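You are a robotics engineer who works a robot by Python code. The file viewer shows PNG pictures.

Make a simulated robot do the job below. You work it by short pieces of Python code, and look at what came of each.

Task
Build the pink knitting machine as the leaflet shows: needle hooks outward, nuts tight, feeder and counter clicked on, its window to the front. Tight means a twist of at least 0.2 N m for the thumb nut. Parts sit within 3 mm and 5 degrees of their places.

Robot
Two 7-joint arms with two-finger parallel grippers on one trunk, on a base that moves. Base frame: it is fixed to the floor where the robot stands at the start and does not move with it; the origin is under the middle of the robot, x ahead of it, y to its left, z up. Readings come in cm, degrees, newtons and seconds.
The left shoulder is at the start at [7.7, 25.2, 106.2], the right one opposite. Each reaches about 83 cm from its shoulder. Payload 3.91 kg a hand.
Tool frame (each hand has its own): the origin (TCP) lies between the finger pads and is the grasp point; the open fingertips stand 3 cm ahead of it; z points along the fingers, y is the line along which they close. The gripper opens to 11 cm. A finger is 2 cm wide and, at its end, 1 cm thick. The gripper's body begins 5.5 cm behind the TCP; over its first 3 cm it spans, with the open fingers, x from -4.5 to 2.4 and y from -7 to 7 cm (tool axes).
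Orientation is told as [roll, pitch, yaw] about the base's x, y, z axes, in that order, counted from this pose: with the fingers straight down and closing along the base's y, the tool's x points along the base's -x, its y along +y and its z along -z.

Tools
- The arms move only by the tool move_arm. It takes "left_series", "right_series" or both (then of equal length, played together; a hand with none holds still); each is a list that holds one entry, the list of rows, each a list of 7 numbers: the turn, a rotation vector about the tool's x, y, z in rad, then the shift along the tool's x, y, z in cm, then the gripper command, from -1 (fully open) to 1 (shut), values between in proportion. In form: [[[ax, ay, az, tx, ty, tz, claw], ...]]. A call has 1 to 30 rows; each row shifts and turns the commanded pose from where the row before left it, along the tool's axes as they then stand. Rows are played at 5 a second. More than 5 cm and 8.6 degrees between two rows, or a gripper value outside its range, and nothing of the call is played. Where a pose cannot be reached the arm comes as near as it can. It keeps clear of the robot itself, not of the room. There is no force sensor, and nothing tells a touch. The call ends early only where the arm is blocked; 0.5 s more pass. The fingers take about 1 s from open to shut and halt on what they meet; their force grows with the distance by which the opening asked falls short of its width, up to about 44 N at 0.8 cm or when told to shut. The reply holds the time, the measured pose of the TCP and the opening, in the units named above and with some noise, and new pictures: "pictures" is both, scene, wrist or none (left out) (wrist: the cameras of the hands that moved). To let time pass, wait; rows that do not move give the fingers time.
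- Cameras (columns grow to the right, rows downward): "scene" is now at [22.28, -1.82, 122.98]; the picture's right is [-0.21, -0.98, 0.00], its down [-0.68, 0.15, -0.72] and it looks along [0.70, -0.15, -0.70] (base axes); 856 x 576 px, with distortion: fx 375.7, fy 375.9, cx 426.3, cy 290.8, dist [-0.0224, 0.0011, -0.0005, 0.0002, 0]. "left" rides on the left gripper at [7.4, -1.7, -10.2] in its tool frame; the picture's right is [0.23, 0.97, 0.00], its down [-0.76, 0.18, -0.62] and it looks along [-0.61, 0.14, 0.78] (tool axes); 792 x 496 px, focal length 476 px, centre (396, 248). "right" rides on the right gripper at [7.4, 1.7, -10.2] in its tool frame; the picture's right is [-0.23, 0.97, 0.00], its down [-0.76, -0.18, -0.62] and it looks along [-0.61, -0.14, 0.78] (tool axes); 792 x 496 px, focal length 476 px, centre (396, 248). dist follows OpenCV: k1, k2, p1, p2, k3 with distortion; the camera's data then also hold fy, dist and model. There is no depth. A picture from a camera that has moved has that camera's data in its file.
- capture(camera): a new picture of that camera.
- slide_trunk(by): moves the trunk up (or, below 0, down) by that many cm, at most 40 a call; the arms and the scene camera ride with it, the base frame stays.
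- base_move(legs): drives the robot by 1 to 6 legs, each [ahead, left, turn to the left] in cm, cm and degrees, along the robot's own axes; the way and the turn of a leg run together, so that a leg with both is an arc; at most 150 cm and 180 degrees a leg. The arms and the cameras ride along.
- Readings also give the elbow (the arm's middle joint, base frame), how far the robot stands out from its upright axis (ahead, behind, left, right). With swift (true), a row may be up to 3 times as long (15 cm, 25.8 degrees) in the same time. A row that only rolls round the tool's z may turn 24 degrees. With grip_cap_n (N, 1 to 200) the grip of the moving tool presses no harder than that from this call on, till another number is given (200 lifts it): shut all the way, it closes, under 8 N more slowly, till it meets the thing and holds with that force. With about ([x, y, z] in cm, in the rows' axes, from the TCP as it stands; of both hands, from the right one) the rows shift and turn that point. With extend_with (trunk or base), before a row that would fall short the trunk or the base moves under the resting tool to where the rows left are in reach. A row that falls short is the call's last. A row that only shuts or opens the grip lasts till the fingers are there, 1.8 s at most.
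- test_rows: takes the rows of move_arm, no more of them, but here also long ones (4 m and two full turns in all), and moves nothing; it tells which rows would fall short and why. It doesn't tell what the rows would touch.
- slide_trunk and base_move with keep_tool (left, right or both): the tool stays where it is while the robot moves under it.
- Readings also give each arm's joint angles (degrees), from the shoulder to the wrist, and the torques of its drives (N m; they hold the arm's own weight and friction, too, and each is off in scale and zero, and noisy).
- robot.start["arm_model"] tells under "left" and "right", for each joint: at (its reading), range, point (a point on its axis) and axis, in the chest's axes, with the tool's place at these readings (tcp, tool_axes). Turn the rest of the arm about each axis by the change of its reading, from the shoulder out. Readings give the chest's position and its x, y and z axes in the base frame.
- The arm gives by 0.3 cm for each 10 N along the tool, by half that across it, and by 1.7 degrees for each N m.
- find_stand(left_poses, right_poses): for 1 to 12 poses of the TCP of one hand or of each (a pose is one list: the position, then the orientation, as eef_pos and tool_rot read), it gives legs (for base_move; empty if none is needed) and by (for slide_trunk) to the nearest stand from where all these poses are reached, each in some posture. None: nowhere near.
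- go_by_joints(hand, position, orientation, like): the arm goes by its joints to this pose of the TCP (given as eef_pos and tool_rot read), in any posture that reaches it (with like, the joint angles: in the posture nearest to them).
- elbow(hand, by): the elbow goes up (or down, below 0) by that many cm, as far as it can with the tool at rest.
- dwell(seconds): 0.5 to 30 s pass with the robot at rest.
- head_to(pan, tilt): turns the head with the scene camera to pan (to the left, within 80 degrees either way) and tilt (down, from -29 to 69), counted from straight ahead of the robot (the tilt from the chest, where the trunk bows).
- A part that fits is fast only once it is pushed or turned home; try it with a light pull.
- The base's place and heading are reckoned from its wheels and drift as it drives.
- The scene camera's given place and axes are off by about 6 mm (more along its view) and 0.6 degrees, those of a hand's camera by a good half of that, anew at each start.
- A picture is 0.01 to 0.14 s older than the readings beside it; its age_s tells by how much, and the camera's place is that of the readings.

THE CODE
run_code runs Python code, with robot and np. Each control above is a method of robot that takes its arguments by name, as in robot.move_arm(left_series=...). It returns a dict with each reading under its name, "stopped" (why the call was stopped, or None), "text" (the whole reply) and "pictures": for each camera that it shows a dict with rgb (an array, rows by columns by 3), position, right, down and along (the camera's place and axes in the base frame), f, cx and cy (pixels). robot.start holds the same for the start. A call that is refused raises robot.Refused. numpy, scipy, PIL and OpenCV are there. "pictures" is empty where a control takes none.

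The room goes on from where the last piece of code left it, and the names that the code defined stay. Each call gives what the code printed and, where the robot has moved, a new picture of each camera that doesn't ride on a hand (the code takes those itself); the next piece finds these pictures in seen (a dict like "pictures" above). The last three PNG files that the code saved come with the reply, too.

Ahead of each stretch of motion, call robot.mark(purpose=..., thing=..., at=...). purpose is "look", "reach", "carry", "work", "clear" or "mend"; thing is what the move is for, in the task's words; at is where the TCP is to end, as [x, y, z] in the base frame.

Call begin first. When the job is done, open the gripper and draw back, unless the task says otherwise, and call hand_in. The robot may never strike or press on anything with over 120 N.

Request:
begin()

```text
The code runs in /workdir/runs/start0.
time: 0.0
left_eef_pos: [45.18, 13.7, 105.57]
left_tool_rot: [0.0, 0.0, 0.0]
left_grip_width: 10.99
left_joint angles: [128.6, 31.4, -65.1, 106.2, -75.8, 115.2, -100.7]
left_joint torques: [17.18, -0.05, 7.19, -0.88, -0.01, 0.0, -0.01]
left_elbow: [37.25, 40.11, 110.83]
right_eef_pos: [37.32, -21.81, 112.65]
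right_tool_rot: [0.0, 0.0, -0.1]
right_grip_width: 10.99
right_joint angles: [145.9, 47.7, -69.2, 115.8, -56.0, 115.2, -101.0]
right_joint torques: [11.92, -1.56, 6.06, -2.98, 0.02, 0.04, -0.06]
right_elbow: [29.65, -47.78, 117.05]
trunk travel left (down, up): [-32.5, 18.9]
robot x, y, heading: [0.14, -0.38, 0.1]
stands out: [49.7, 31.1, 47.4, 55.2]
chest position: [5.97, -0.0, 107.33]
chest axes: [[0.8457, 0.0, -0.5337], [0.0, 1.0, 0.0], [0.5337, 0.0, 0.8457]]
head pan, tilt: [-12.2, 44.3]
at 0 s; pictures: scene
```

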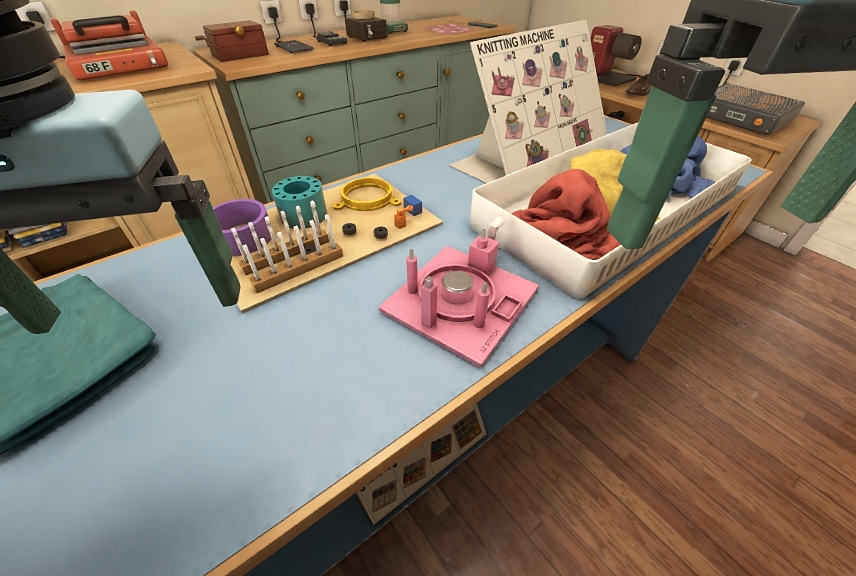

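```python
from PIL import Image
import cv2, json
print(robot.start.keys())
for k,v in robot.start.items():
    if k not in('pictures','text'): print(k, v)
P={}
for c in ['scene','left','right']:
    r=robot.capture(camera=c)
    p=r['pictures'][c]; P[c]=p
    print(c,{k:v for k,v in p.items() if k!='rgb'})
    Image.fromarray(p['rgb']).save(f'{c}0.png')
im=Image.fromarray(P['scene']['rgb'])
im.crop((460,10,620,180)).resize((1120,1190),Image.LANCZOS).save('scene0.png')
```

```text
dict_keys(['stopped', 'text', 'time', 'left_eef_pos', 'left_tool_rot', 'left_grip_width', 'left_joint angles', 'left_joint torques', 'left_elbow', 'right_eef_pos', 'right_tool_rot', 'right_grip_width', 'right_joint angles', 'right_joint torques', 'right_elbow', 'trunk travel left (down, up)', 'robot x, y, heading', 'stands out', 'chest position', 'chest axes', 'head pan, tilt', 'pictures', 'arm_model'])
stopped None
time 0.0
left_eef_pos [45.18, 13.7, 105.57]
left_tool_rot [0.0, 0.0, 0.0]
left_grip_width 10.99
left_joint angles [128.6, 31.4, -65.1, 106.2, -75.8, 115.2, -100.7]
left_joint torques [17.18, -0.05, 7.19, -0.88, -0.01, 0.0, -0.01]
left_elbow [37.25, 40.11, 110.83]
right_eef_pos [37.32, -21.81, 112.65]
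right_tool_rot [0.0, 0.0, -0.1]
right_grip_width 10.99
right_joint angles [145.9, 47.7, -69.2, 115.8, -56.0, 115.2, -101.0]
right_joint torques [11.92, -1.56, 6.06, -2.98, 0.02, 0.04, -0.06]
right_elbow [29.65, -47.78, 117.05]
trunk travel left (down, up) [-32.5, 18.9]
robot x, y, heading [0.14, -0.38, 0.1]
stands out [49.7, 31.1, 47.4, 55.2]
chest position [5.97, -0.0, 107.33]
chest axes [[0.8457, 0.0, -0.5337], [0.0, 1.0, 0.0], [0.5337, 0.0, 0.8457]]
head pan, tilt [-12.2, 44.3]
arm_model {'left': {'at': [128.64, 31.36, -65.11, 106.23, -75.77, 115.16, -100.73], 'range': [[-66.0, 170.0], [-23.0, 147.0], [-147.0, 147.0], [2.0, 144.0], [-164.0, 164.0], [-115.0, 115.0], [-172.0, 172.0]], 'point': [[2.0, 18.2, 0.0], [2.0, 25.2, 0.0], [8.66, 30.4, 5.32], [24.52, 40.2, 19.61], [25.69, 32.31, 26.09], [23.93, 13.73, 35.49], [26.86, 13.73, 30.84]], 'axis': [[0.0, -1.0, 0.0], [-0.6244, 0.0, 0.7811], [-0.667, -0.5204, -0.5332], [0.7375, -0.3594, -0.5718], [0.0846, 0.8892, -0.4497], [0.8307, 0.1862, 0.5246], [-0.534, 0.0003, 0.8455]], 'slides': [False, False, False, False, False, False, False], 'tcp': [34.07, 13.73, 19.42], 'tool_axes': [[-0.8455, -0.0001, -0.534], [0.0001, 1.0, -0.0003], [0.534, -0.0003, -0.8455]]}, 'right': {'at': [145.94, 47.7, -69.19, 115.81, -56.02, 115.16, -101.03], 'range': [[-66.0, 170.0], [-23.0, 147.0], [-147.0, 147.0], [2.0, 144.0], [-164.0, 164.0], [-115.0, 115.0], [-172.0, 172.0]], 'point': [[2.0, -18.2, 0.0], [2.0, -25.2, 0.0], [5.76, -32.58, 5.57], [14.82, -47.93, 20.87], [15.17, -40.37, 27.83], [13.49, -21.81, 37.27], [16.43, -21.81, 32.62]], 'axis': [[0.0, -1.0, 0.0], [0.8285, 0.0, -0.5601], [0.3769, -0.7396, 0.5576], [-0.9216, -0.2391, 0.3059], [-0.0804, 0.8884, 0.452], [-0.83, 0.1914, -0.5238], [0.5337, 0.0, -0.8457]], 'slides': [False, False, False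, False, False, False, False], 'tcp': [23.63, -21.81, 21.2], 'tool_axes': [[-0.8457, 0.0, -0.5337], [0.0, 1.0, 0.0], [0.5337, 0.0, -0.8457]]}}
scene {'position': array([ 22.28,  -1.82, 122.98]), 'right': array([-0.2121, -0.9772,  0.    ]), 'down': array([-0.682 ,  0.1481, -0.7162]), 'along': array([ 0.6999, -0.1519, -0.6979]), 'f': 375.7, 'cx': 426.3, 'cy': 290.8, 'fy': 375.9, 'dist': array([-0.0224,  0.0011, -0.0005,  0.0002,  0.    ]), 'model': 'radial', 'age_s': 0.027}
left {'position': array([ 37.91,  11.89, 115.57]), 'right': array([-0.227 ,  0.9739, -0.    ]), 'down': array([0.7617, 0.1775, 0.6232]), 'along': array([ 0.6069,  0.1414, -0.7821]), 'f': 475.6, 'cx': 396.0, 'cy': 248.0, 'age_s': 0.024}
right {'position': array([ 30.02, -20.17, 122.83]), 'right': array([2.282e-01, 9.736e-01, 5.000e-04]), 'down': array([ 0.7616, -0.1789,  0.623 ]), 'along': array([ 0.6067, -0.1418, -0.7822]), 'f': 475.6, 'cx': 396.0, 'cy': 248.0, 'age_s': 0.047}
at 0 s; pictures: left0.png, right0.png, scene0.png
```

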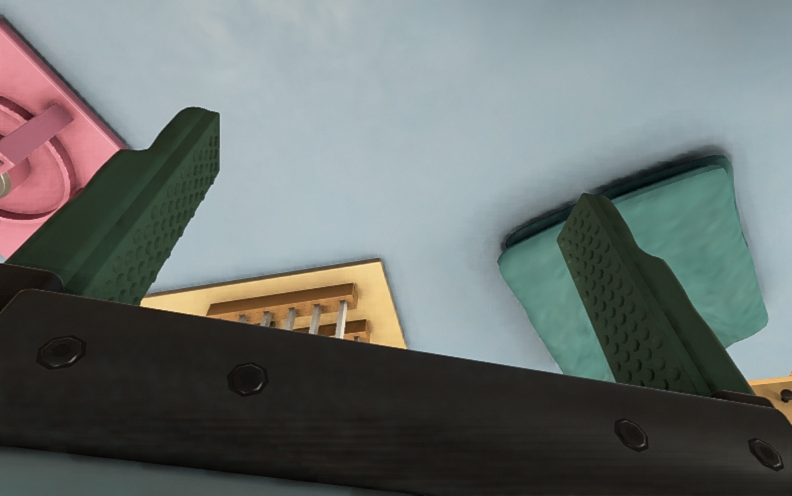

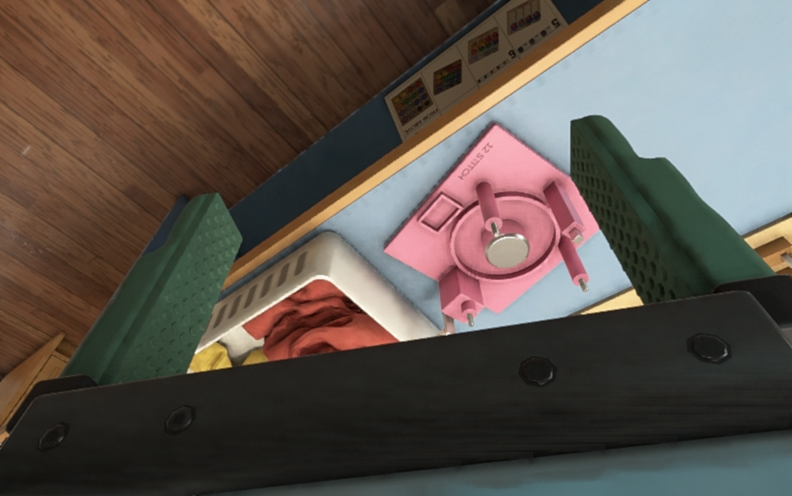

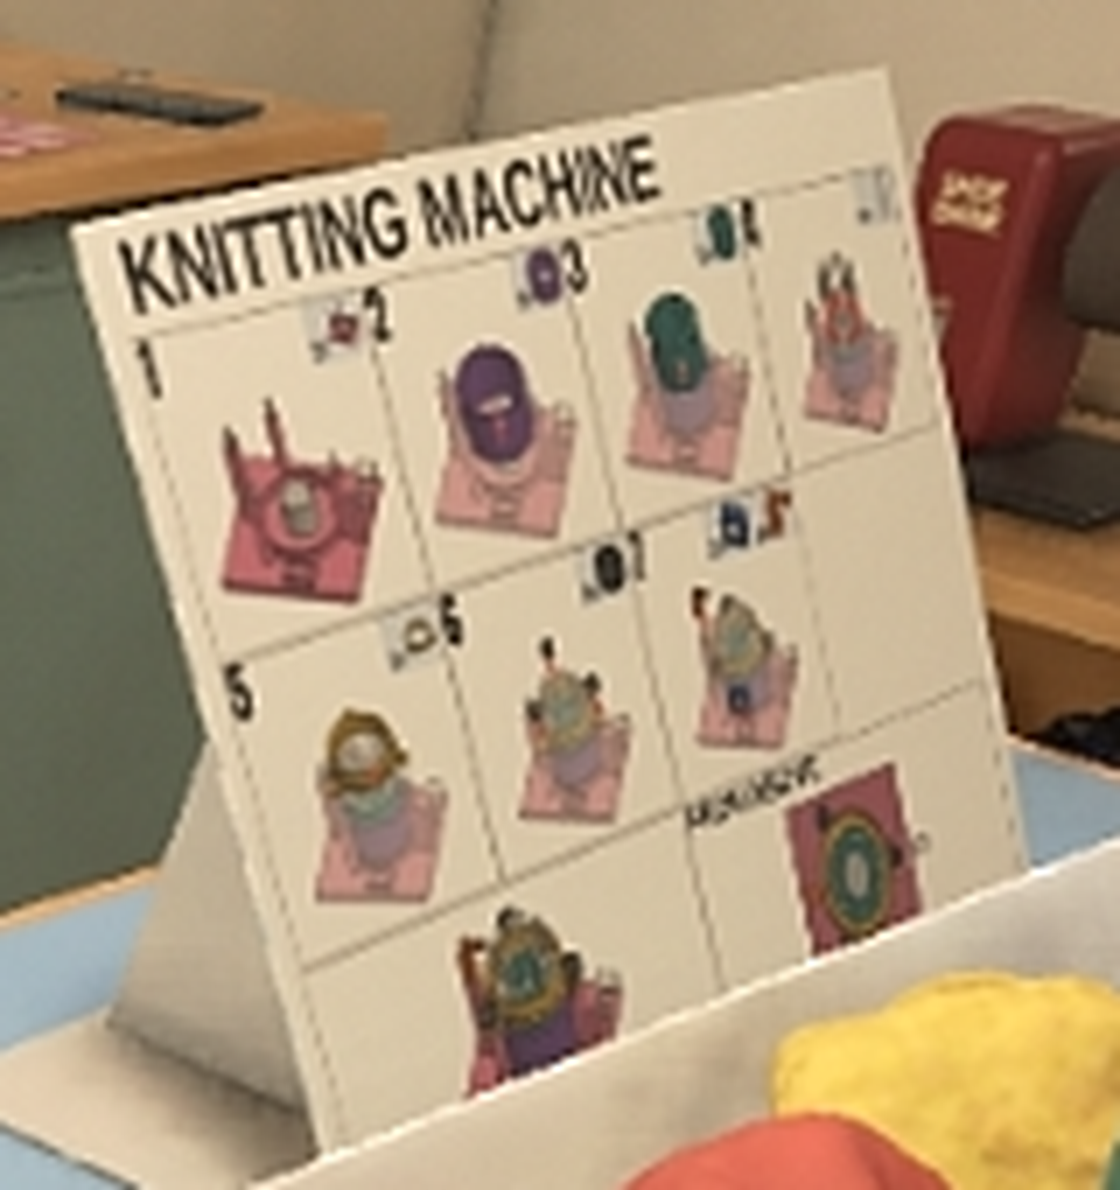

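```python
import os
from scipy.spatial.transform import Rotation as Rot
def ray(p,u,v):
    if 'dist' in p:
        K=np.array([[p['f'],0,p['cx']],[0,p.get('fy',p['f']),p['cy']],[0,0,1]])
        x,y=cv2.undistortPoints(np.array([[[u,v]]],float),K,np.array(p['dist'],float))[0,0]
    else:
        x=(u-p['cx'])/p['f']; y=(v-p['cy'])/p['f']
    d=x*np.array(p['right'])+y*np.array(p['down'])+np.array(p['along'])
    return np.array(p['position'],float), d/np.linalg.norm(d)
def proj(p,X):
    X=np.atleast_2d(X)-p['position']
    c=np.stack([X@p['right'],X@p['down'],X@p['along']],1)
    x=c[:,0]/c[:,2]; y=c[:,1]/c[:,2]
    if 'dist' in p:
        k1,k2,p1,p2,k3=p['dist']; r2=x*x+y*y; k=1+k1*r2+k2*r2**2+k3*r2**3
        x,y=x*k+2*p1*x*y+p2*(r2+2*x*x), y*k+p1*(r2+2*y*y)+2*p2*x*y
    return np.stack([p['f']*x+p['cx'],p.get('fy',p['f'])*y+p['cy']],1)
def onz(p,u,v,z):
    o,d=ray(p,u,v); return o+d*(z-o[2])/d[2]
def tri(*obs):
    A=np.zeros((3,3));b=np.zeros(3);R=[]
    for p,u,v in obs:
        o,d=ray(p,u,v);M=np.eye(3)-np.outer(d,d);A+=M;b+=M@o;R.append((o,M))
    X=np.linalg.solve(A,b)
    return X,[round(float(np.linalg.norm(M@(X-o))),2) for o,M in R]
from PIL import ImageDraw
def crop(p,box,s,name,grid=True,pts=None):
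    rgb=p['rgb'] if isinstance(p,dict) else p
    im=Image.fromarray(rgb).crop(box); im=im.resize((im.width*s,im.height*s),Image.BICUBIC)
    d=ImageDraw.Draw(im)
    if grid:
        st=10 if s>=5 else 20
        for u in range((box[0]//st+1)*st,box[2],st):
            x=(u-box[0]+.5)*s; d.line([(x,0),(x,8)],fill=(255,255,0)); d.text((x-8,9),str(u),fill=(255,255,0))
        for v in range((box[1]//st+1)*st,box[3],st):
            y=(v-box[1]+.5)*s; d.line([(0,y),(8,y)],fill=(255,255,0)); d.text((10,y-5),str(v),fill=(255,255,0))
    if pts is not None:
        for u,v in pts:
            x=(u-box[0]+.5)*s;y=(v-box[1]+.5)*s; d.ellipse([x-1.5,y-1.5,x+1.5,y+1.5],fill=(255,0,0))
    im.save(name)
crop(P['scene'],(370,205,550,375),6,'a.png')
crop(P['scene'],(200,160,450,320),5,'b.png')
crop(P['right'],(370,110,620,350),5,'c.png')
```

```text
at 0 s; pictures: a.png, b.png, c.png
```

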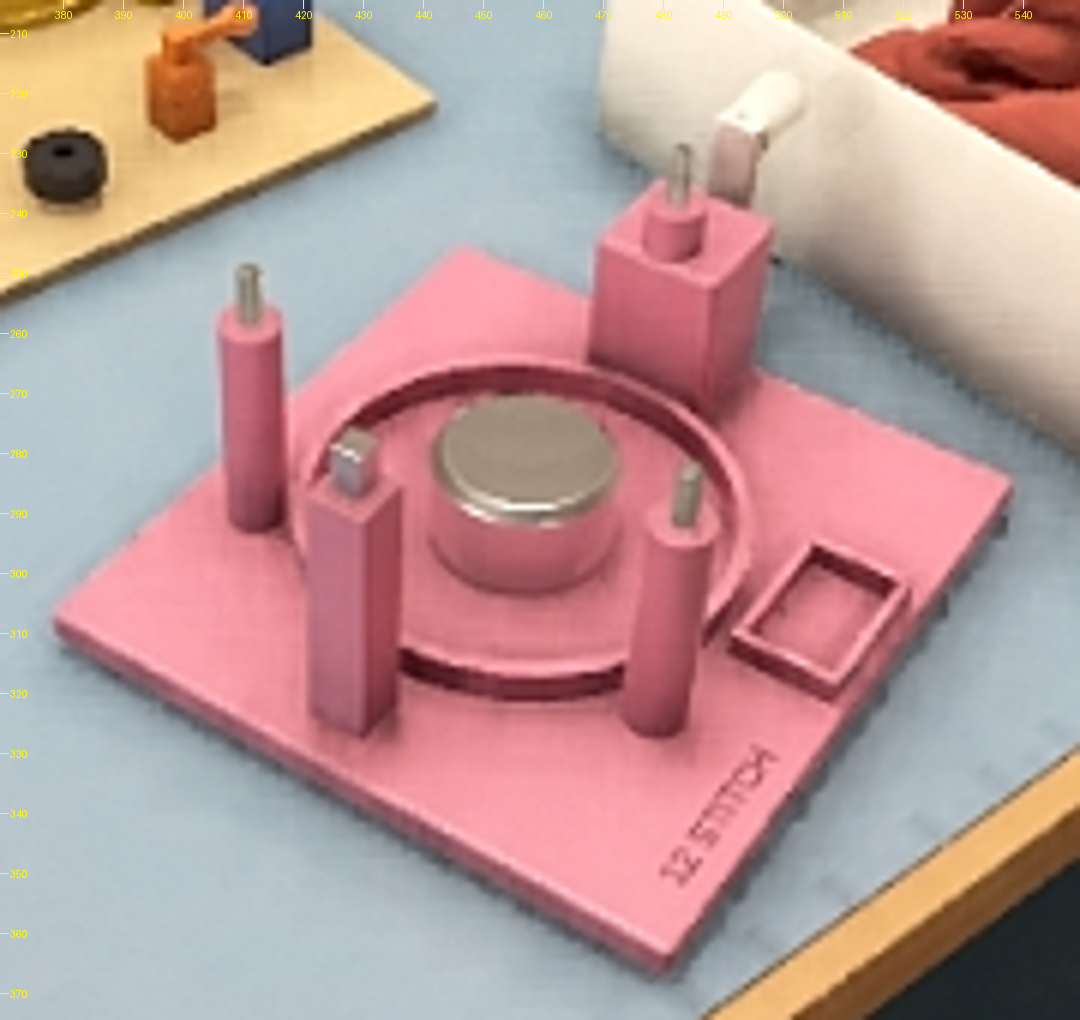

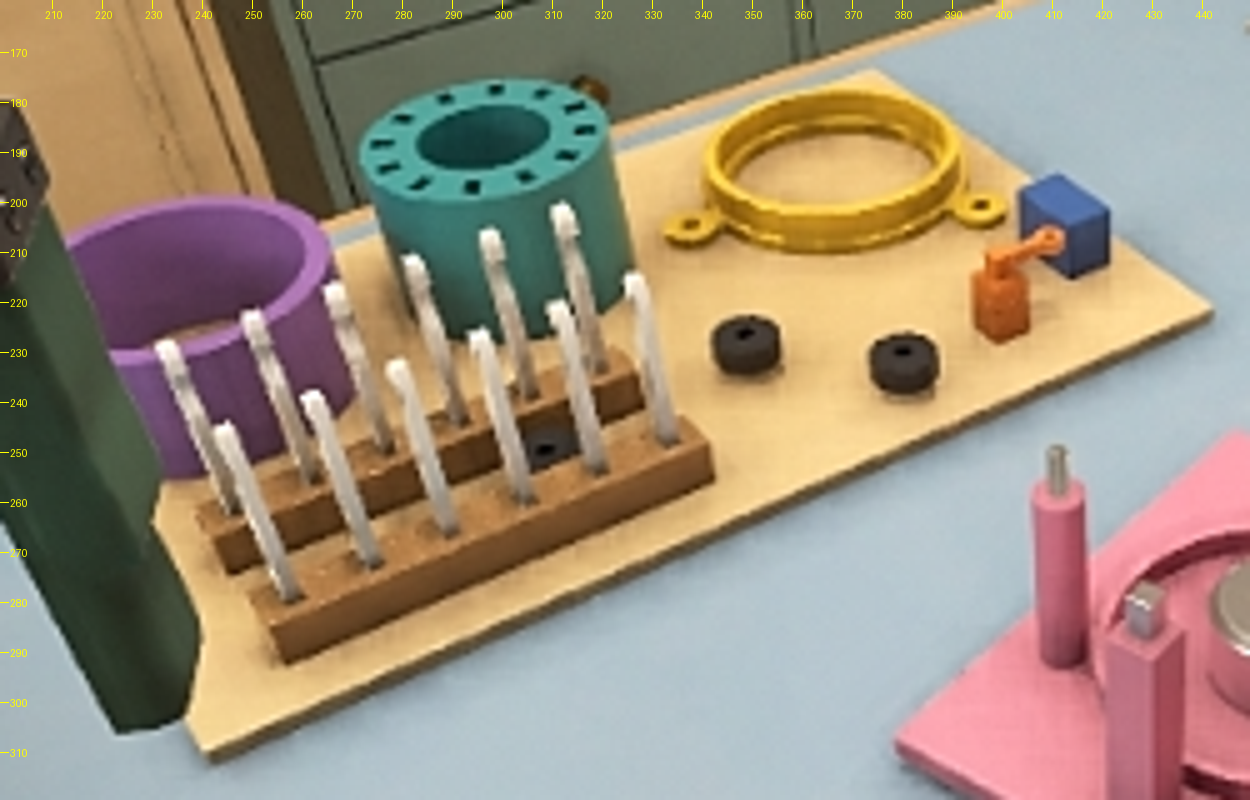

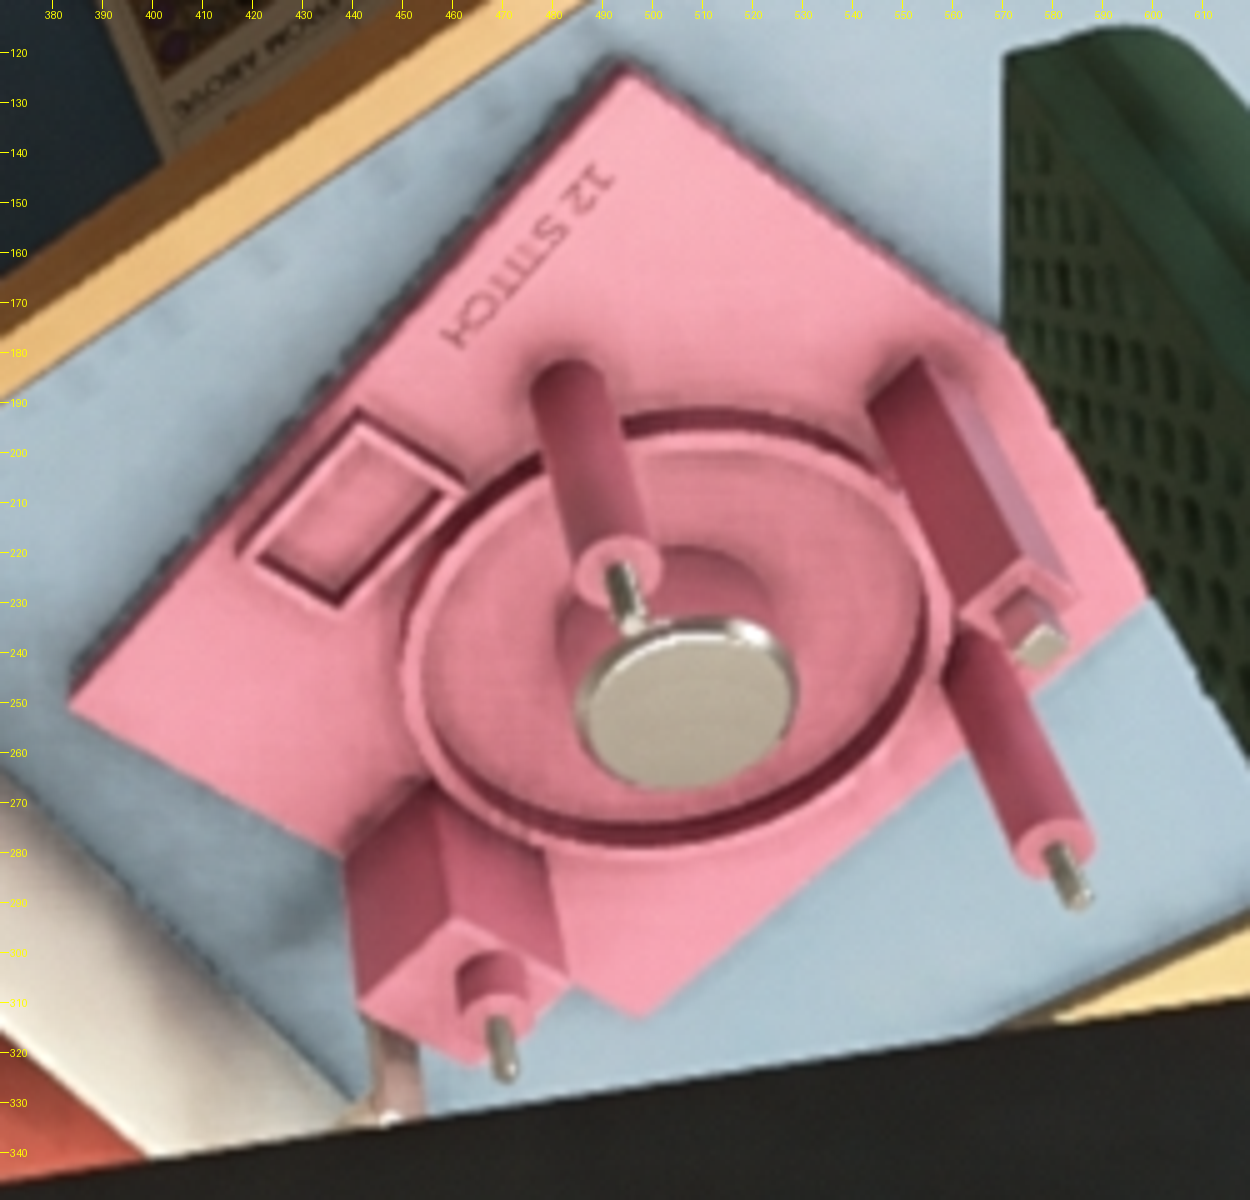

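```python
S,Rr,L=P['scene'],P['right'],P['left']
def c6(x,y): return 370+x/6-.5,205+y/6-.5
def c5(x,y): return 370+x/5-.5,110+y/5-.5
pairs={'cornerFL':((667,955),(630,70)),'cornerFR':((1012,484),(70,705)),'cornerBR':((465,245),(640,1020)),
'studF':((691,470),(634,625)),'studB':((248,269),(1076,896)),'studR':((683,149),(506,1072)),'sq':((354,441),(1040,648)),'hub':((526,452),(686,708)),
'studFb':((684,520),(618,573)),'studBb':((250,320),(1055,850)),'studRb':((678,205),(497,1021)),}
F={}
for k,(a,b) in pairs.items():
    X,e=tri((S,*c6(*a)),(Rr,*c5(*b))); F[k]=X; print(k,X.round(2),e)
for z in (75,76,77):
    print(z,[onz(S,*uv,z).round(1) for uv in [(242,310),(442,222),(373,174),(481,364),(205,576),(770,172)]])
```

```text
cornerFL [ 50.28 -15.37  79.95] [0.36, 0.36]
cornerFR [ 62.55 -29.35  80.54] [0.25, 0.25]
cornerBR [ 76.93 -17.64  79.75] [0.09, 0.09]
studF [ 56.92 -17.3   88.55] [0.2, 0.2]
studB [66.8  -9.11 87.76] [0.06, 0.06]
studR [ 68.38 -21.04  88.59] [0.03, 0.03]
sq [ 59.3  -10.13  88.54] [0.07, 0.07]
hub [ 64.2  -15.89  82.7 ] [0.09, 0.09]
studFb [ 56.94 -17.32  86.93] [0.19, 0.19]
studBb [66.89 -9.09 86.15] [0.04, 0.04]
studRb [ 68.52 -21.09  86.82] [0.1, 0.1]
75 [array([72.5, 20.2, 75. ]), array([ 91.4, -20.4,  75. ]), array([117.5,  -7.8,  75. ]), array([ 53., -17.,  75.]), array([33.7, 19.3, 75. ]), array([  96.4, -116. ,   75. ])]
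76 [array([71.5, 19.8, 76. ]), array([ 89.9, -20. ,  76. ]), array([115.5,  -7.7,  76. ]), array([ 52.3, -16.7,  76. ]), array([33.5, 18.8, 76. ]), array([  94.8, -113.6,   76. ])]
77 [array([70.4, 19.3, 77. ]), array([ 88.5, -19.7,  77. ]), array([113.5,  -7.5,  77. ]), array([ 51.7, -16.4,  77. ]), array([33.2, 18.4, 77. ]), array([  93.3, -111.2,   77. ])]
at 0 s; pictures: none, as the robot has not moved
```

```python
crop(S,(330,270,730,540),3,'a.png')
crop(Rr,(330,0,670,200),3,'b.png')
for n,uv in dict(trayFL=(242,310),trayFR=(442,222),trayBR=(373,174),edge1=(205,576),edge2=(488,375),edge3=(770,172),far1=(100,263),far2=(430,148),leafBL=(503,172),purple=(235,235),teal=(303,212),yellow=(366,196),nut1=(348,231),nut2=(380,234),nut3=(308,252),feeder=(400,223),counter=(413,209)).items():
    print(n,onz(S,*uv,79.3).round(1))
print(tri((S,242,310),(L,381,259)))
```

```text
trayFL [68.  18.3 79.3]
trayFR [ 85.2 -18.8  79.3]
trayBR [109.   -7.2  79.3]
edge1 [32.7 17.4 79.3]
edge2 [ 48.3 -16.   79.3]
edge3 [  89.7 -105.7   79.3]
far1 [85.9 45.7 79.3]
far2 [120.7 -24.2  79.3]
leafBL [103.2 -38.8  79.3]
purple [89.6 22.3 79.3]
teal [95.2  9.3 79.3]
yellow [98.9 -4.5 79.3]
nut1 [86.1  0.3 79.3]
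nut2 [83.7 -5.8 79.3]
nut3 [80.9  8.1 79.3]
feeder [ 86.6 -10.3  79.3]
counter [ 91.3 -13.9  79.3]
(array([65.34107055, 16.968881  , 82.03192055]), [0.15, 0.15])
at 0 s; pictures: a.png, b.png
```

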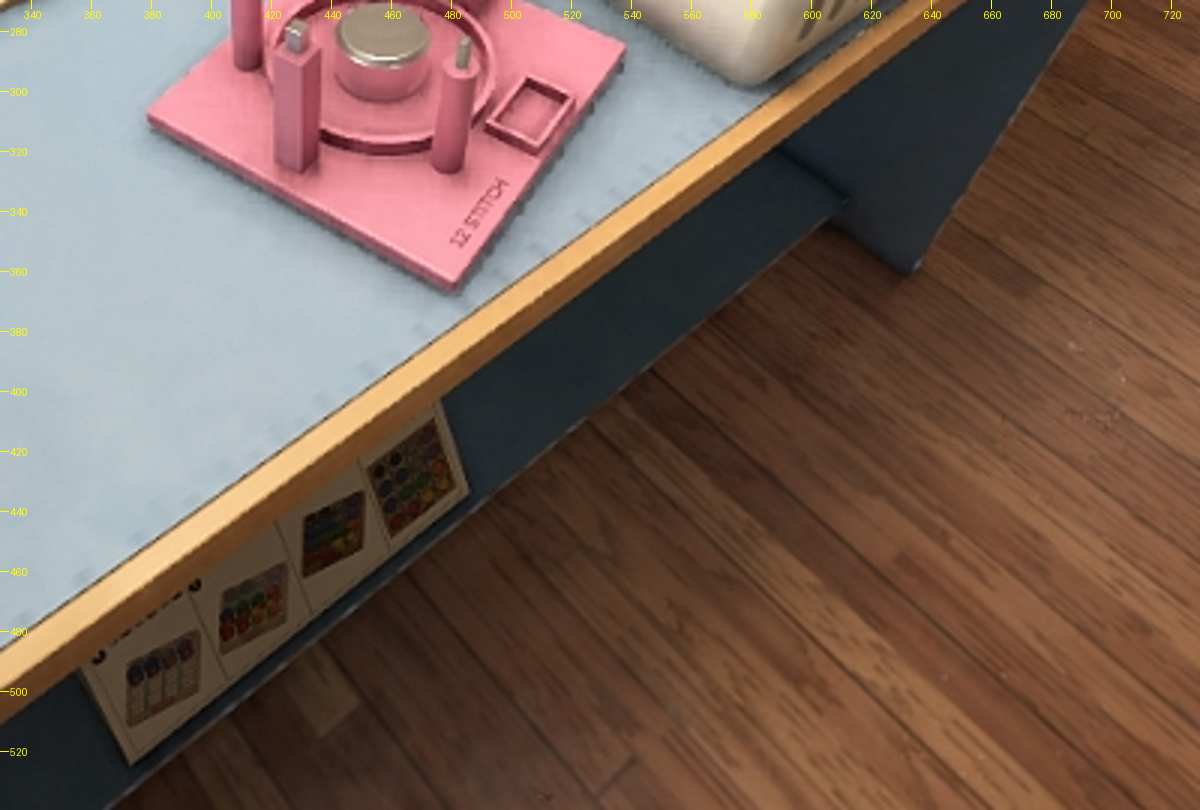

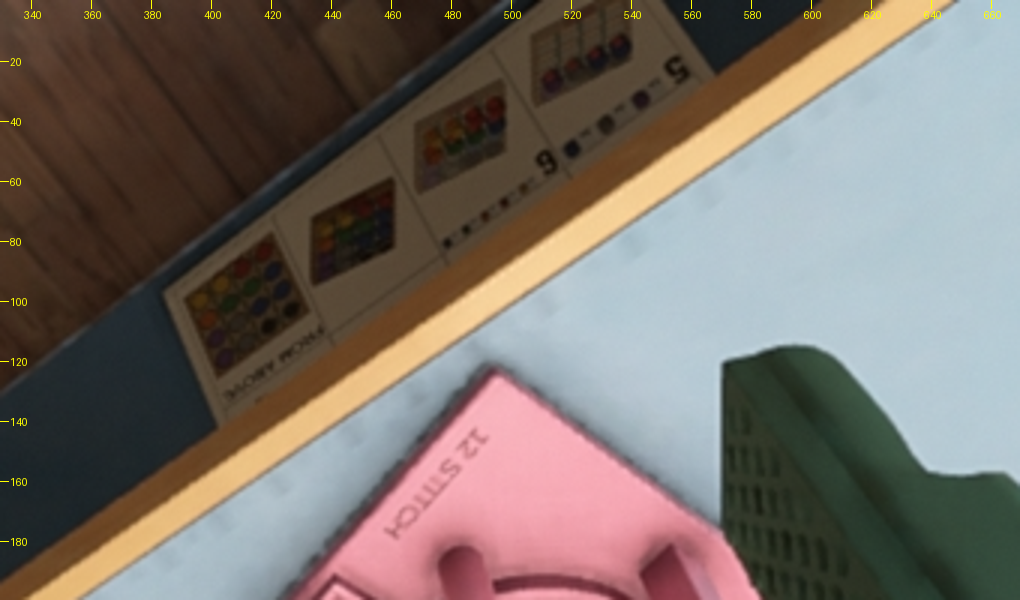

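```python
print(tri((S,485,434),(Rr,384,97)))
print('panel foot',onz(S,634,360,0))
n=np.array([np.cos(np.radians(25)),np.sin(np.radians(25)),0])
X=tri((S,485,434),(Rr,384,97))[0]; print(X@n, onz(S,634,360,0)@n, onz(S,488,375,79.5)@n)
print(robot.find_stand(left_poses=[[89,22,88,0,0,25],[94,9,90,0,0,25],[98,-4,84,0,0,25],[64,-16,95,0,0,25]],right_poses=[[90,-14,83,0,0,25],[64,-16,95,0,0,25]]))
print(robot.find_stand(left_poses=[[89,22,88,0,0,25],[94,9,90,0,0,25],[64,-16,95,0,0,25]],right_poses=[[98,-4,84,0,0,25],[90,-14,83,0,0,25],[64,-16,95,0,0,25]]))
import inspect
print([m for m in dir(robot) if not m.startswith('_')])
```

```text
(array([ 76.83991711, -34.77318912,  -6.41216831]), [0.54, 0.54])
panel foot [  89.64679221 -100.79268341    0.        ]
54.944830489107005 38.650757203020945 36.937254456583496
{'stopped': None, 'text': 'legs: [[30.0, -22.5, 0.0]]\nby: -10.0', 'legs': [[30.0, -22.5, 0.0]], 'by': -10.0, 'pictures': {}}
{'stopped': None, 'text': 'legs: None\nby: None', 'legs': None, 'by': None, 'pictures': {}}
['Refused', 'start']
at 0 s; pictures: scene
```

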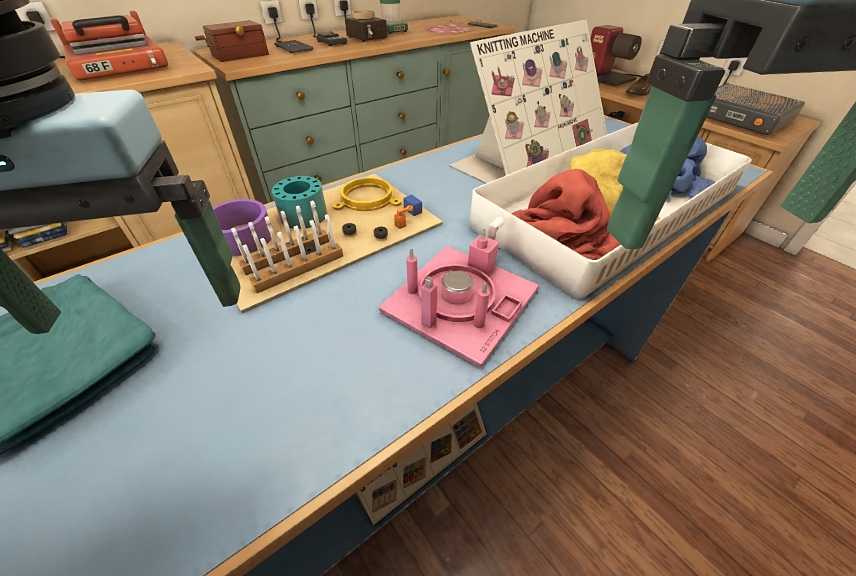

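```python
for z in (85,92):
  for x in range(62,92,3):
    r=robot.find_stand(left_poses=[[x,25,z,0,0,0]])
    print(z,x,r['legs'],r['by'])
def rows_to(hand,st,pos,rot,grip):
    pass
r=robot.test_rows(left_series=[[[0,0,0,-35,10,18,-1]]]); print(r['text'])
crop(L,(0,0,200,280),4,'a.png')
```

```text
85 62 [[7.5, 0.0, 0.0]] 0.0
85 65 [[7.5, 0.0, 0.0]] 0.0
85 68 [[7.5, 0.0, 0.0]] -10.0
85 71 [[15.0, 0.0, 0.0]] 0.0
85 74 [[15.0, 0.0, 0.0]] 0.0
85 77 [[22.5, 0.0, 0.0]] 0.0
85 80 [[22.5, 0.0, 0.0]] 0.0
85 83 [[22.5, 0.0, 0.0], [0.0, 0.0, -15.0]] 0.0
85 86 [[22.5, 0.0, 0.0], [0.0, 0.0, -15.0]] 0.0
85 89 [[22.5, 0.0, 0.0], [0.0, 0.0, -15.0]] 0.0
92 62 [[7.5, 0.0, 0.0]] 0.0
92 65 [[7.5, 0.0, 0.0]] 0.0
92 68 [[15.0, 0.0, 0.0]] 0.0
92 71 [[15.0, 0.0, 0.0]] 0.0
92 74 [[15.0, 0.0, 0.0]] 0.0
92 77 [[22.5, 0.0, 0.0]] 0.0
92 80 [[22.5, 0.0, 0.0]] 0.0
92 83 [[22.5, 0.0, 0.0], [0.0, 0.0, -15.0]] 0.0
92 86 [[22.5, 0.0, 0.0], [0.0, 0.0, -15.0]] 0.0
92 89 [[22.5, -7.5, 0.0], [0.0, 0.0, -30.0]] 0.0
left hand would fall short: row 1 (row 1: joint 7 at its end (1 is at the shoulder); short by 9.8 cm and 0.0 degrees; no clear posture reaches the last pose from here; it does with the base 20.0 cm ahead and 0.0 to the left; with extend_with the robot looks for a place from which the rows are in reach)
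at 0 s; pictures: scene, a.png
```

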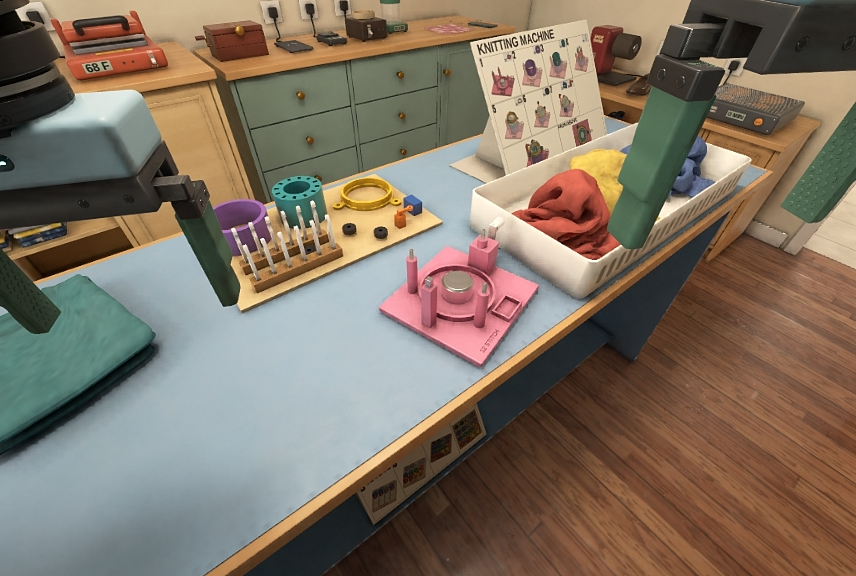

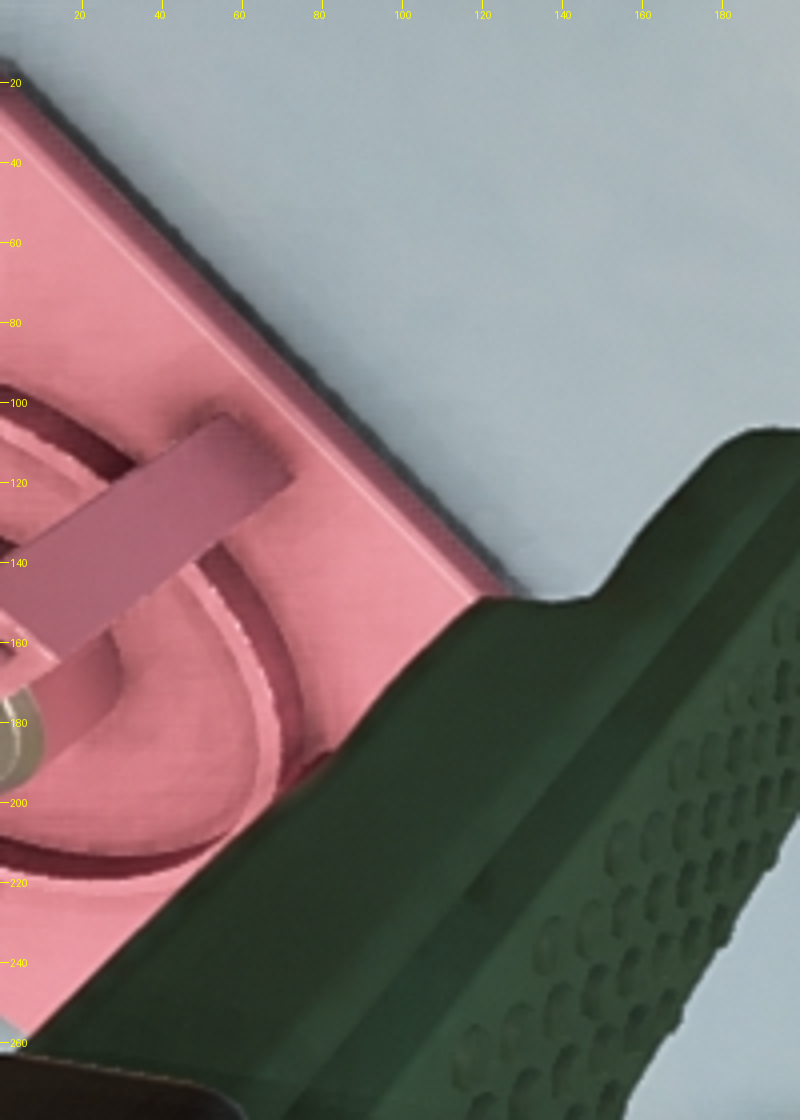

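```python
a=(S,429.5,327);b=(L,56,102);c=(Rr,553.5,181.1)
print(tri(a,b),tri(a,c),tri(b,c),tri(a,b,c))
for tgt in ([95,25],[100,25],[100,10],[105,10],[110,10],[100,-4],[105,-4]):
    r=robot.find_stand(left_poses=[[*tgt,86,0,0,25]])
    print(tgt,r['legs'],r['by'], None if not r['legs'] else np.array(r['legs'][0][:2])@n[:2])
```

```text
(array([56.99581006, -9.83133938, 80.87456313]), [0.0, 0.0]) (array([ 58.35381962, -10.03667152,  79.58342499]), [0.23, 0.23]) (array([ 57.55621345, -10.17509713,  80.56513766]), [0.35, 0.35]) (array([ 57.54563141, -10.09647387,  80.44664156]), [0.22, 0.29, 0.43])
[95, 25] [[22.5, -7.5, 0.0], [0.0, 0.0, -30.0]] 0.0 17.222288245269375
[100, 25] [[22.5, -7.5, 0.0], [0.0, 0.0, -30.0]] 0.0 17.222288245269375
[100, 10] [[30.0, -22.5, 0.0], [0.0, 0.0, -30.0]] 0.0 17.680322721933763
[105, 10] [[30.0, -22.5, 0.0], [0.0, 0.0, -30.0]] 0.0 17.680322721933763
[110, 10] [[37.5, -37.5, 0.0], [0.0, 0.0, -30.0]] 0.0 18.13835719859814
[100, -4] [[30.0, -22.5, 0.0], [0.0, 0.0, -30.0]] 0.0 17.680322721933763
[105, -4] [[37.5, -37.5, 0.0], [0.0, 0.0, -30.0]] 0.0 18.13835719859814
at 0 s; pictures: scene
```

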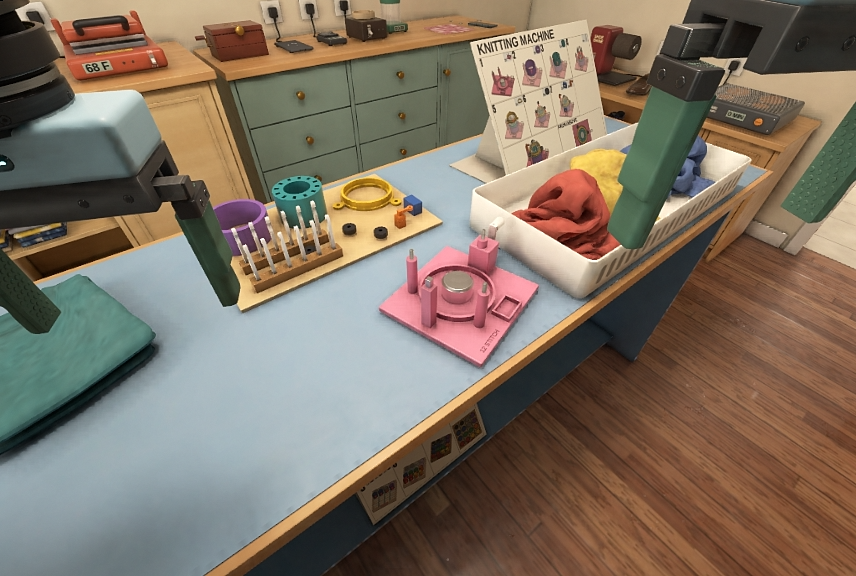

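```python
from scipy.optimize import least_squares
AM=robot.start['arm_model']
def fk(hand,q):
    m=AM[hand]; R=np.eye(3); t=np.zeros(3); pts=[]
    for i in range(7):
        a=np.array(m['axis'][i]); a=a/np.linalg.norm(a); p=np.array(m['point'][i])
        pts.append(R@p+t)
        Ri=Rot.from_rotvec(a*np.radians(q[i]-m['at'][i])).as_matrix()
        t=R@(p-Ri@p)+t; R=R@Ri
    return R@np.array(m['tcp'])+t, R@np.array(m['tool_axes']).T, pts
R0=np.diag([-1.,1,-1])
def RT(rpy): return Rot.from_euler('xyz',rpy,degrees=True).as_matrix()@R0
def rpy_of(R): return Rot.from_matrix(R@R0.T).as_euler('xyz',degrees=True)
def Rz(a): return Rot.from_euler('z',a,degrees=True).as_matrix()
CH=np.array(robot.start['chest axes']).T; CP=np.array(robot.start['chest position'])
p,R,pts=fk('left',AM['left']['at']); print(CH@p+CP, rpy_of(CH@R))
def ik(hand,pos,R,stand,q0=None,mar=4):
    W=Rz(stand[2]); C=W@CH; c=W@CP+np.array([stand[0],stand[1],0])
    pc=C.T@(np.array(pos)-c); Rc=C.T@R
    rg=np.array(AM[hand]['range']); lo=rg[:,0]+mar; hi=rg[:,1]-mar; lo[6]=-400; hi[6]=400
    q0=np.clip(AM[hand]['at'] if q0 is None else q0,lo+1,hi-1)
    def f(q):
        p,Rq,_=fk(hand,q)
        return np.r_[p-pc,30*Rot.from_matrix(Rq@Rc.T).as_rotvec(),0.002*(q[:6]-np.array([100,40,-65,70,-60,80]))]
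    s=least_squares(f,q0,bounds=(lo,hi))
    p,Rq,pts=fk(hand,s.x)
    return s.x, np.linalg.norm(s.fun[:6]), C@pts[3]+c
T={'purple':(88.1,21.7,85),'teal':(93.5,9,88),'yellow':(97.1,-4.4,84),'yellowUp':(97.1,-4.4,96),'counter':(89.7,-13.6,84),'needle':(71,15,91),'needleUp':(71,15,102),'mach':(63,-15.6,92),'machUp':(63,-15.6,103),'sock':(58,-22,84)}
for st in [(23,-4,-30),(23.5,-6,-30),(23,-5,-25)]:
    print(st,np.array(st[:2])@n[:2])
    for k,t in T.items():
        q,e,el=ik('left',t,RT([0,0,0]),st); print('  ',k,q.round(0),round(e,2),el.round(0))
```

```text
[ 45.147453  13.73     105.570335] [-0.01739229 -0.02065089  0.00503193]
(23, -4, -30) 19.15460605488015
   purple [  98.   86.  -68.   98.  -92.   88. -138.] 0.0 [ 63.  40. 105.]
   teal [ 111.   64.  -73.   84.  -95.   96. -131.] 0.0 [ 71.  30. 104.]
   yellow [ 116.   41.  -84.   62.  -95.   89. -129.] 0.0 [ 75.  17. 104.]
   yellowUp [ 127.   40.  -82.   60.  -92.  101. -130.] 0.0 [ 75.  17. 109.]
   counter [ 116.   35.  -84.   73.  -96.   90. -112.] 0.0 [ 76.  14. 103.]
   needle [ 102.   96.  -63.  137.  -83.   93. -108.] 0.0 [ 58.  43. 108.]
   needleUp [  57.  102.    0.  130.  -65.  101. -110.] 0.0 [ 58.  42. 114.]
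   mach [119.  32. -78. 122. -87. 101. -60.] 0.0 [ 76.  12. 105.]
   machUp [130.  29. -70. 115. -73. 108. -60.] 0.0 [ 75.  11. 112.]
   sock [114.  18. -87. 115. -97.  93. -53.] 0.0 [ 74.   4. 102.]
(23.5, -6, -30) 18.762523424917077
   purple [  97.   89.  -68.   98.  -91.   87. -140.] 0.0 [ 63.  39. 106.]
   teal [ 110.   67.  -72.   86.  -95.   96. -132.] 0.0 [ 71.  30. 104.]
   yellow [ 115.   45.  -82.   66.  -96.   90. -129.] 0.0 [ 76.  18. 103.]
   yellowUp [ 126.   43.  -81.   64.  -93.  102. -129.] 0.0 [ 76.  17. 109.]
   counter [ 115.   38.  -83.   78.  -96.   91. -111.] 0.0 [ 76.  14. 103.]
   needle [ 102.  101.  -64.  138.  -83.   92. -112.] 0.0 [ 57.  42. 109.]
   needleUp [  99.   95.  -37.  131.  -67.  111. -109.] 0.0 [ 59.  41. 109.]
   mach [118.  34. -76. 126. -86. 101. -59.] 0.0 [ 76.  12. 105.]
   machUp [130.  32. -68. 119. -71. 109. -58.] 0.0 [ 76.  10. 111.]
   sock [113.  21. -87. 120. -98.  94. -52.] 0.0 [ 75.   4. 101.]
(23, -5, -25) 18.731987793139453
   purple [ 102.   78.  -69.   94.  -94.   91. -139.] 0.0 [ 63.  39. 104.]
   teal [ 115.   56.  -77.   79.  -96.   96. -133.] 0.0 [ 70.  29. 104.]
   yellow [ 117.   32.  -86.   54.  -94.   89. -133.] 0.0 [ 74.  16. 104.]
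   yellowUp [ 129.   31.  -85.   52.  -91.  100. -134.] 0.0 [ 74.  15. 110.]
   counter [ 117.   27.  -86.   67.  -95.   89. -115.] 0.0 [ 74.  13. 104.]
   needle [ 103.   88.  -62.  134.  -85.   96. -109.] 0.0 [ 58.  43. 106.]
   needleUp [ 140.   83.  -79.  127.  -70.  111. -106.] 0.0 [ 60.  41. 109.]
   mach [120.  27. -79. 119. -87. 100. -63.] 0.0 [ 74.  13. 106.]
   machUp [131.  25. -71. 112. -73. 107. -64.] 0.0 [ 73.  12. 112.]
   sock [115.  14. -88. 112. -97.  93. -57.] 0.0 [ 72.   5. 102.]
at 0 s; pictures: none, as the robot has not moved
```

```python
def grab(cam,n=4):
    ps=[robot.capture(camera=cam) for _ in range(n)]
    p=dict(ps[-1]['pictures'][cam])
    p['rgb']=np.mean([q['pictures'][cam]['rgb'].astype(float) for q in ps],0).round().astype(np.uint8)
    for k in ('position','right','down','along'):
        p[k]=np.mean([q['pictures'][cam][k] for q in ps],0)
    p['cam']=cam; p['st']={k:v for k,v in ps[-1].items() if k not in('pictures',)}
    return p
S0=grab('scene',6)
th=np.radians(-27); V=np.array([[np.sin(th)/th,-(1-np.cos(th))/th],[(1-np.cos(th))/th,np.sin(th)/th]])
leg=np.linalg.solve(V,[21.2,-3.7]); print(leg)
robot.mark(purpose='reach',thing='parts of the knitting machine',at=[67.6,-12.2,105.6])
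r=robot.base_move(legs=[[float(leg[0]),float(leg[1]),-27]]); print(r['text'])
r=robot.head_to(pan=30,tilt=48); print(r['text'])
print(robot.capture(camera='left').keys())
```

```text
[21.67801546  1.36385746]
time: 2.1
left_eef_pos: [67.83, -10.9, 105.66]
left_tool_rot: [0.1, 0.1, -26.0]
left_grip_width: 10.99
left_joint angles: [128.6, 31.4, -65.1, 106.2, -75.8, 115.2, -100.7]
left_joint torques: [16.83, 0.27, 7.28, -0.98, 0.0, 0.01, -0.05]
left_elbow: [72.12, 16.39, 110.85]
right_eef_pos: [45.12, -39.49, 112.61]
right_tool_rot: [0.0, 0.0, -26.0]
right_grip_width: 10.99
right_joint angles: [145.9, 47.7, -69.2, 115.8, -56.0, 115.2, -101.0]
right_joint torques: [11.8, -2.3, 6.28, -3.25, 0.05, 0.05, -0.05]
right_elbow: [26.67, -59.4, 117.01]
trunk travel left (down, up): [-32.5, 18.9]
robot x, y, heading: [21.43, -3.05, -26.0]
stands out: [49.8, 31.1, 47.4, 55.2]
chest position: [26.57, -6.05, 107.24]
chest axes: [[0.7599, -0.3706, -0.5341], [0.4383, 0.8988, 0.0], [0.48, -0.2341, 0.8454]]
head pan, tilt: [-12.2, 44.3]
time: 3.6
left_eef_pos: [67.82, -10.9, 105.68]
left_tool_rot: [0.1, 0.1, -26.0]
left_grip_width: 10.99
left_joint angles: [128.6, 31.4, -65.1, 106.2, -75.8, 115.2, -100.7]
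left_joint torques: [17.08, -0.2, 7.2, -0.85, -0.01, 0.0, -0.03]
left_elbow: [72.12, 16.39, 110.85]
right_eef_pos: [45.1, -39.49, 112.64]
right_tool_rot: [0.0, 0.0, -26.0]
right_grip_width: 10.99
right_joint angles: [145.9, 47.7, -69.2, 115.8, -56.0, 115.2, -101.0]
right_joint torques: [11.72, -1.81, 6.19, -3.0, 0.04, 0.03, -0.07]
right_elbow: [26.67, -59.4, 117.01]
trunk travel left (down, up): [-32.5, 18.9]
robot x, y, heading: [21.47, -3.06, -26.0]
stands out: [49.7, 31.1, 47.4, 55.2]
chest position: [26.56, -6.04, 107.24]
chest axes: [[0.76, -0.3709, -0.5336], [0.4386, 0.8987, 0.0], [0.4796, -0.2341, 0.8457]]
head pan, tilt: [30.0, 47.9]
dict_keys(['stopped', 'text', 'taken', 'pictures'])
at 4 s; pictures: scene
```

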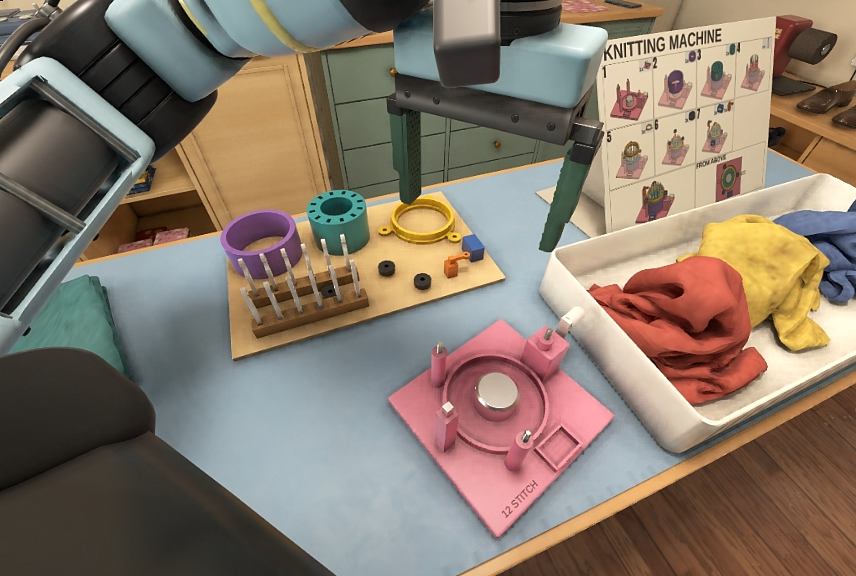

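```python
ST=r
S1=grab('scene',12); L1=grab('left',4); R1=grab('right',4)
print(robot.capture(camera='left')['text'])
crop(S1,(595,10,785,235),6,'a.png',grid=False)
crop(S1,(210,175,520,370),4,'b.png')
Image.fromarray(np.vstack([L1['rgb'],R1['rgb']])).save('c.png')
print({k:v for k,v in S1.items() if k not in('rgb','st')})
```

```text
taken
{'position': array([ 41.89,  -8.91, 122.44]), 'right': array([ 0.0703, -0.9975,  0.    ]), 'down': array([-0.7404, -0.0522, -0.6702]), 'along': array([ 0.6685,  0.0471, -0.7422]), 'f': 375.7, 'cx': 426.3, 'cy': 290.8, 'fy': 375.9, 'dist': array([-0.0224,  0.0011, -0.0005,  0.0002,  0.    ]), 'model': 'radial', 'age_s': 0.054, 'cam': 'scene'}
at 4 s; pictures: a.png, b.png, c.png
```

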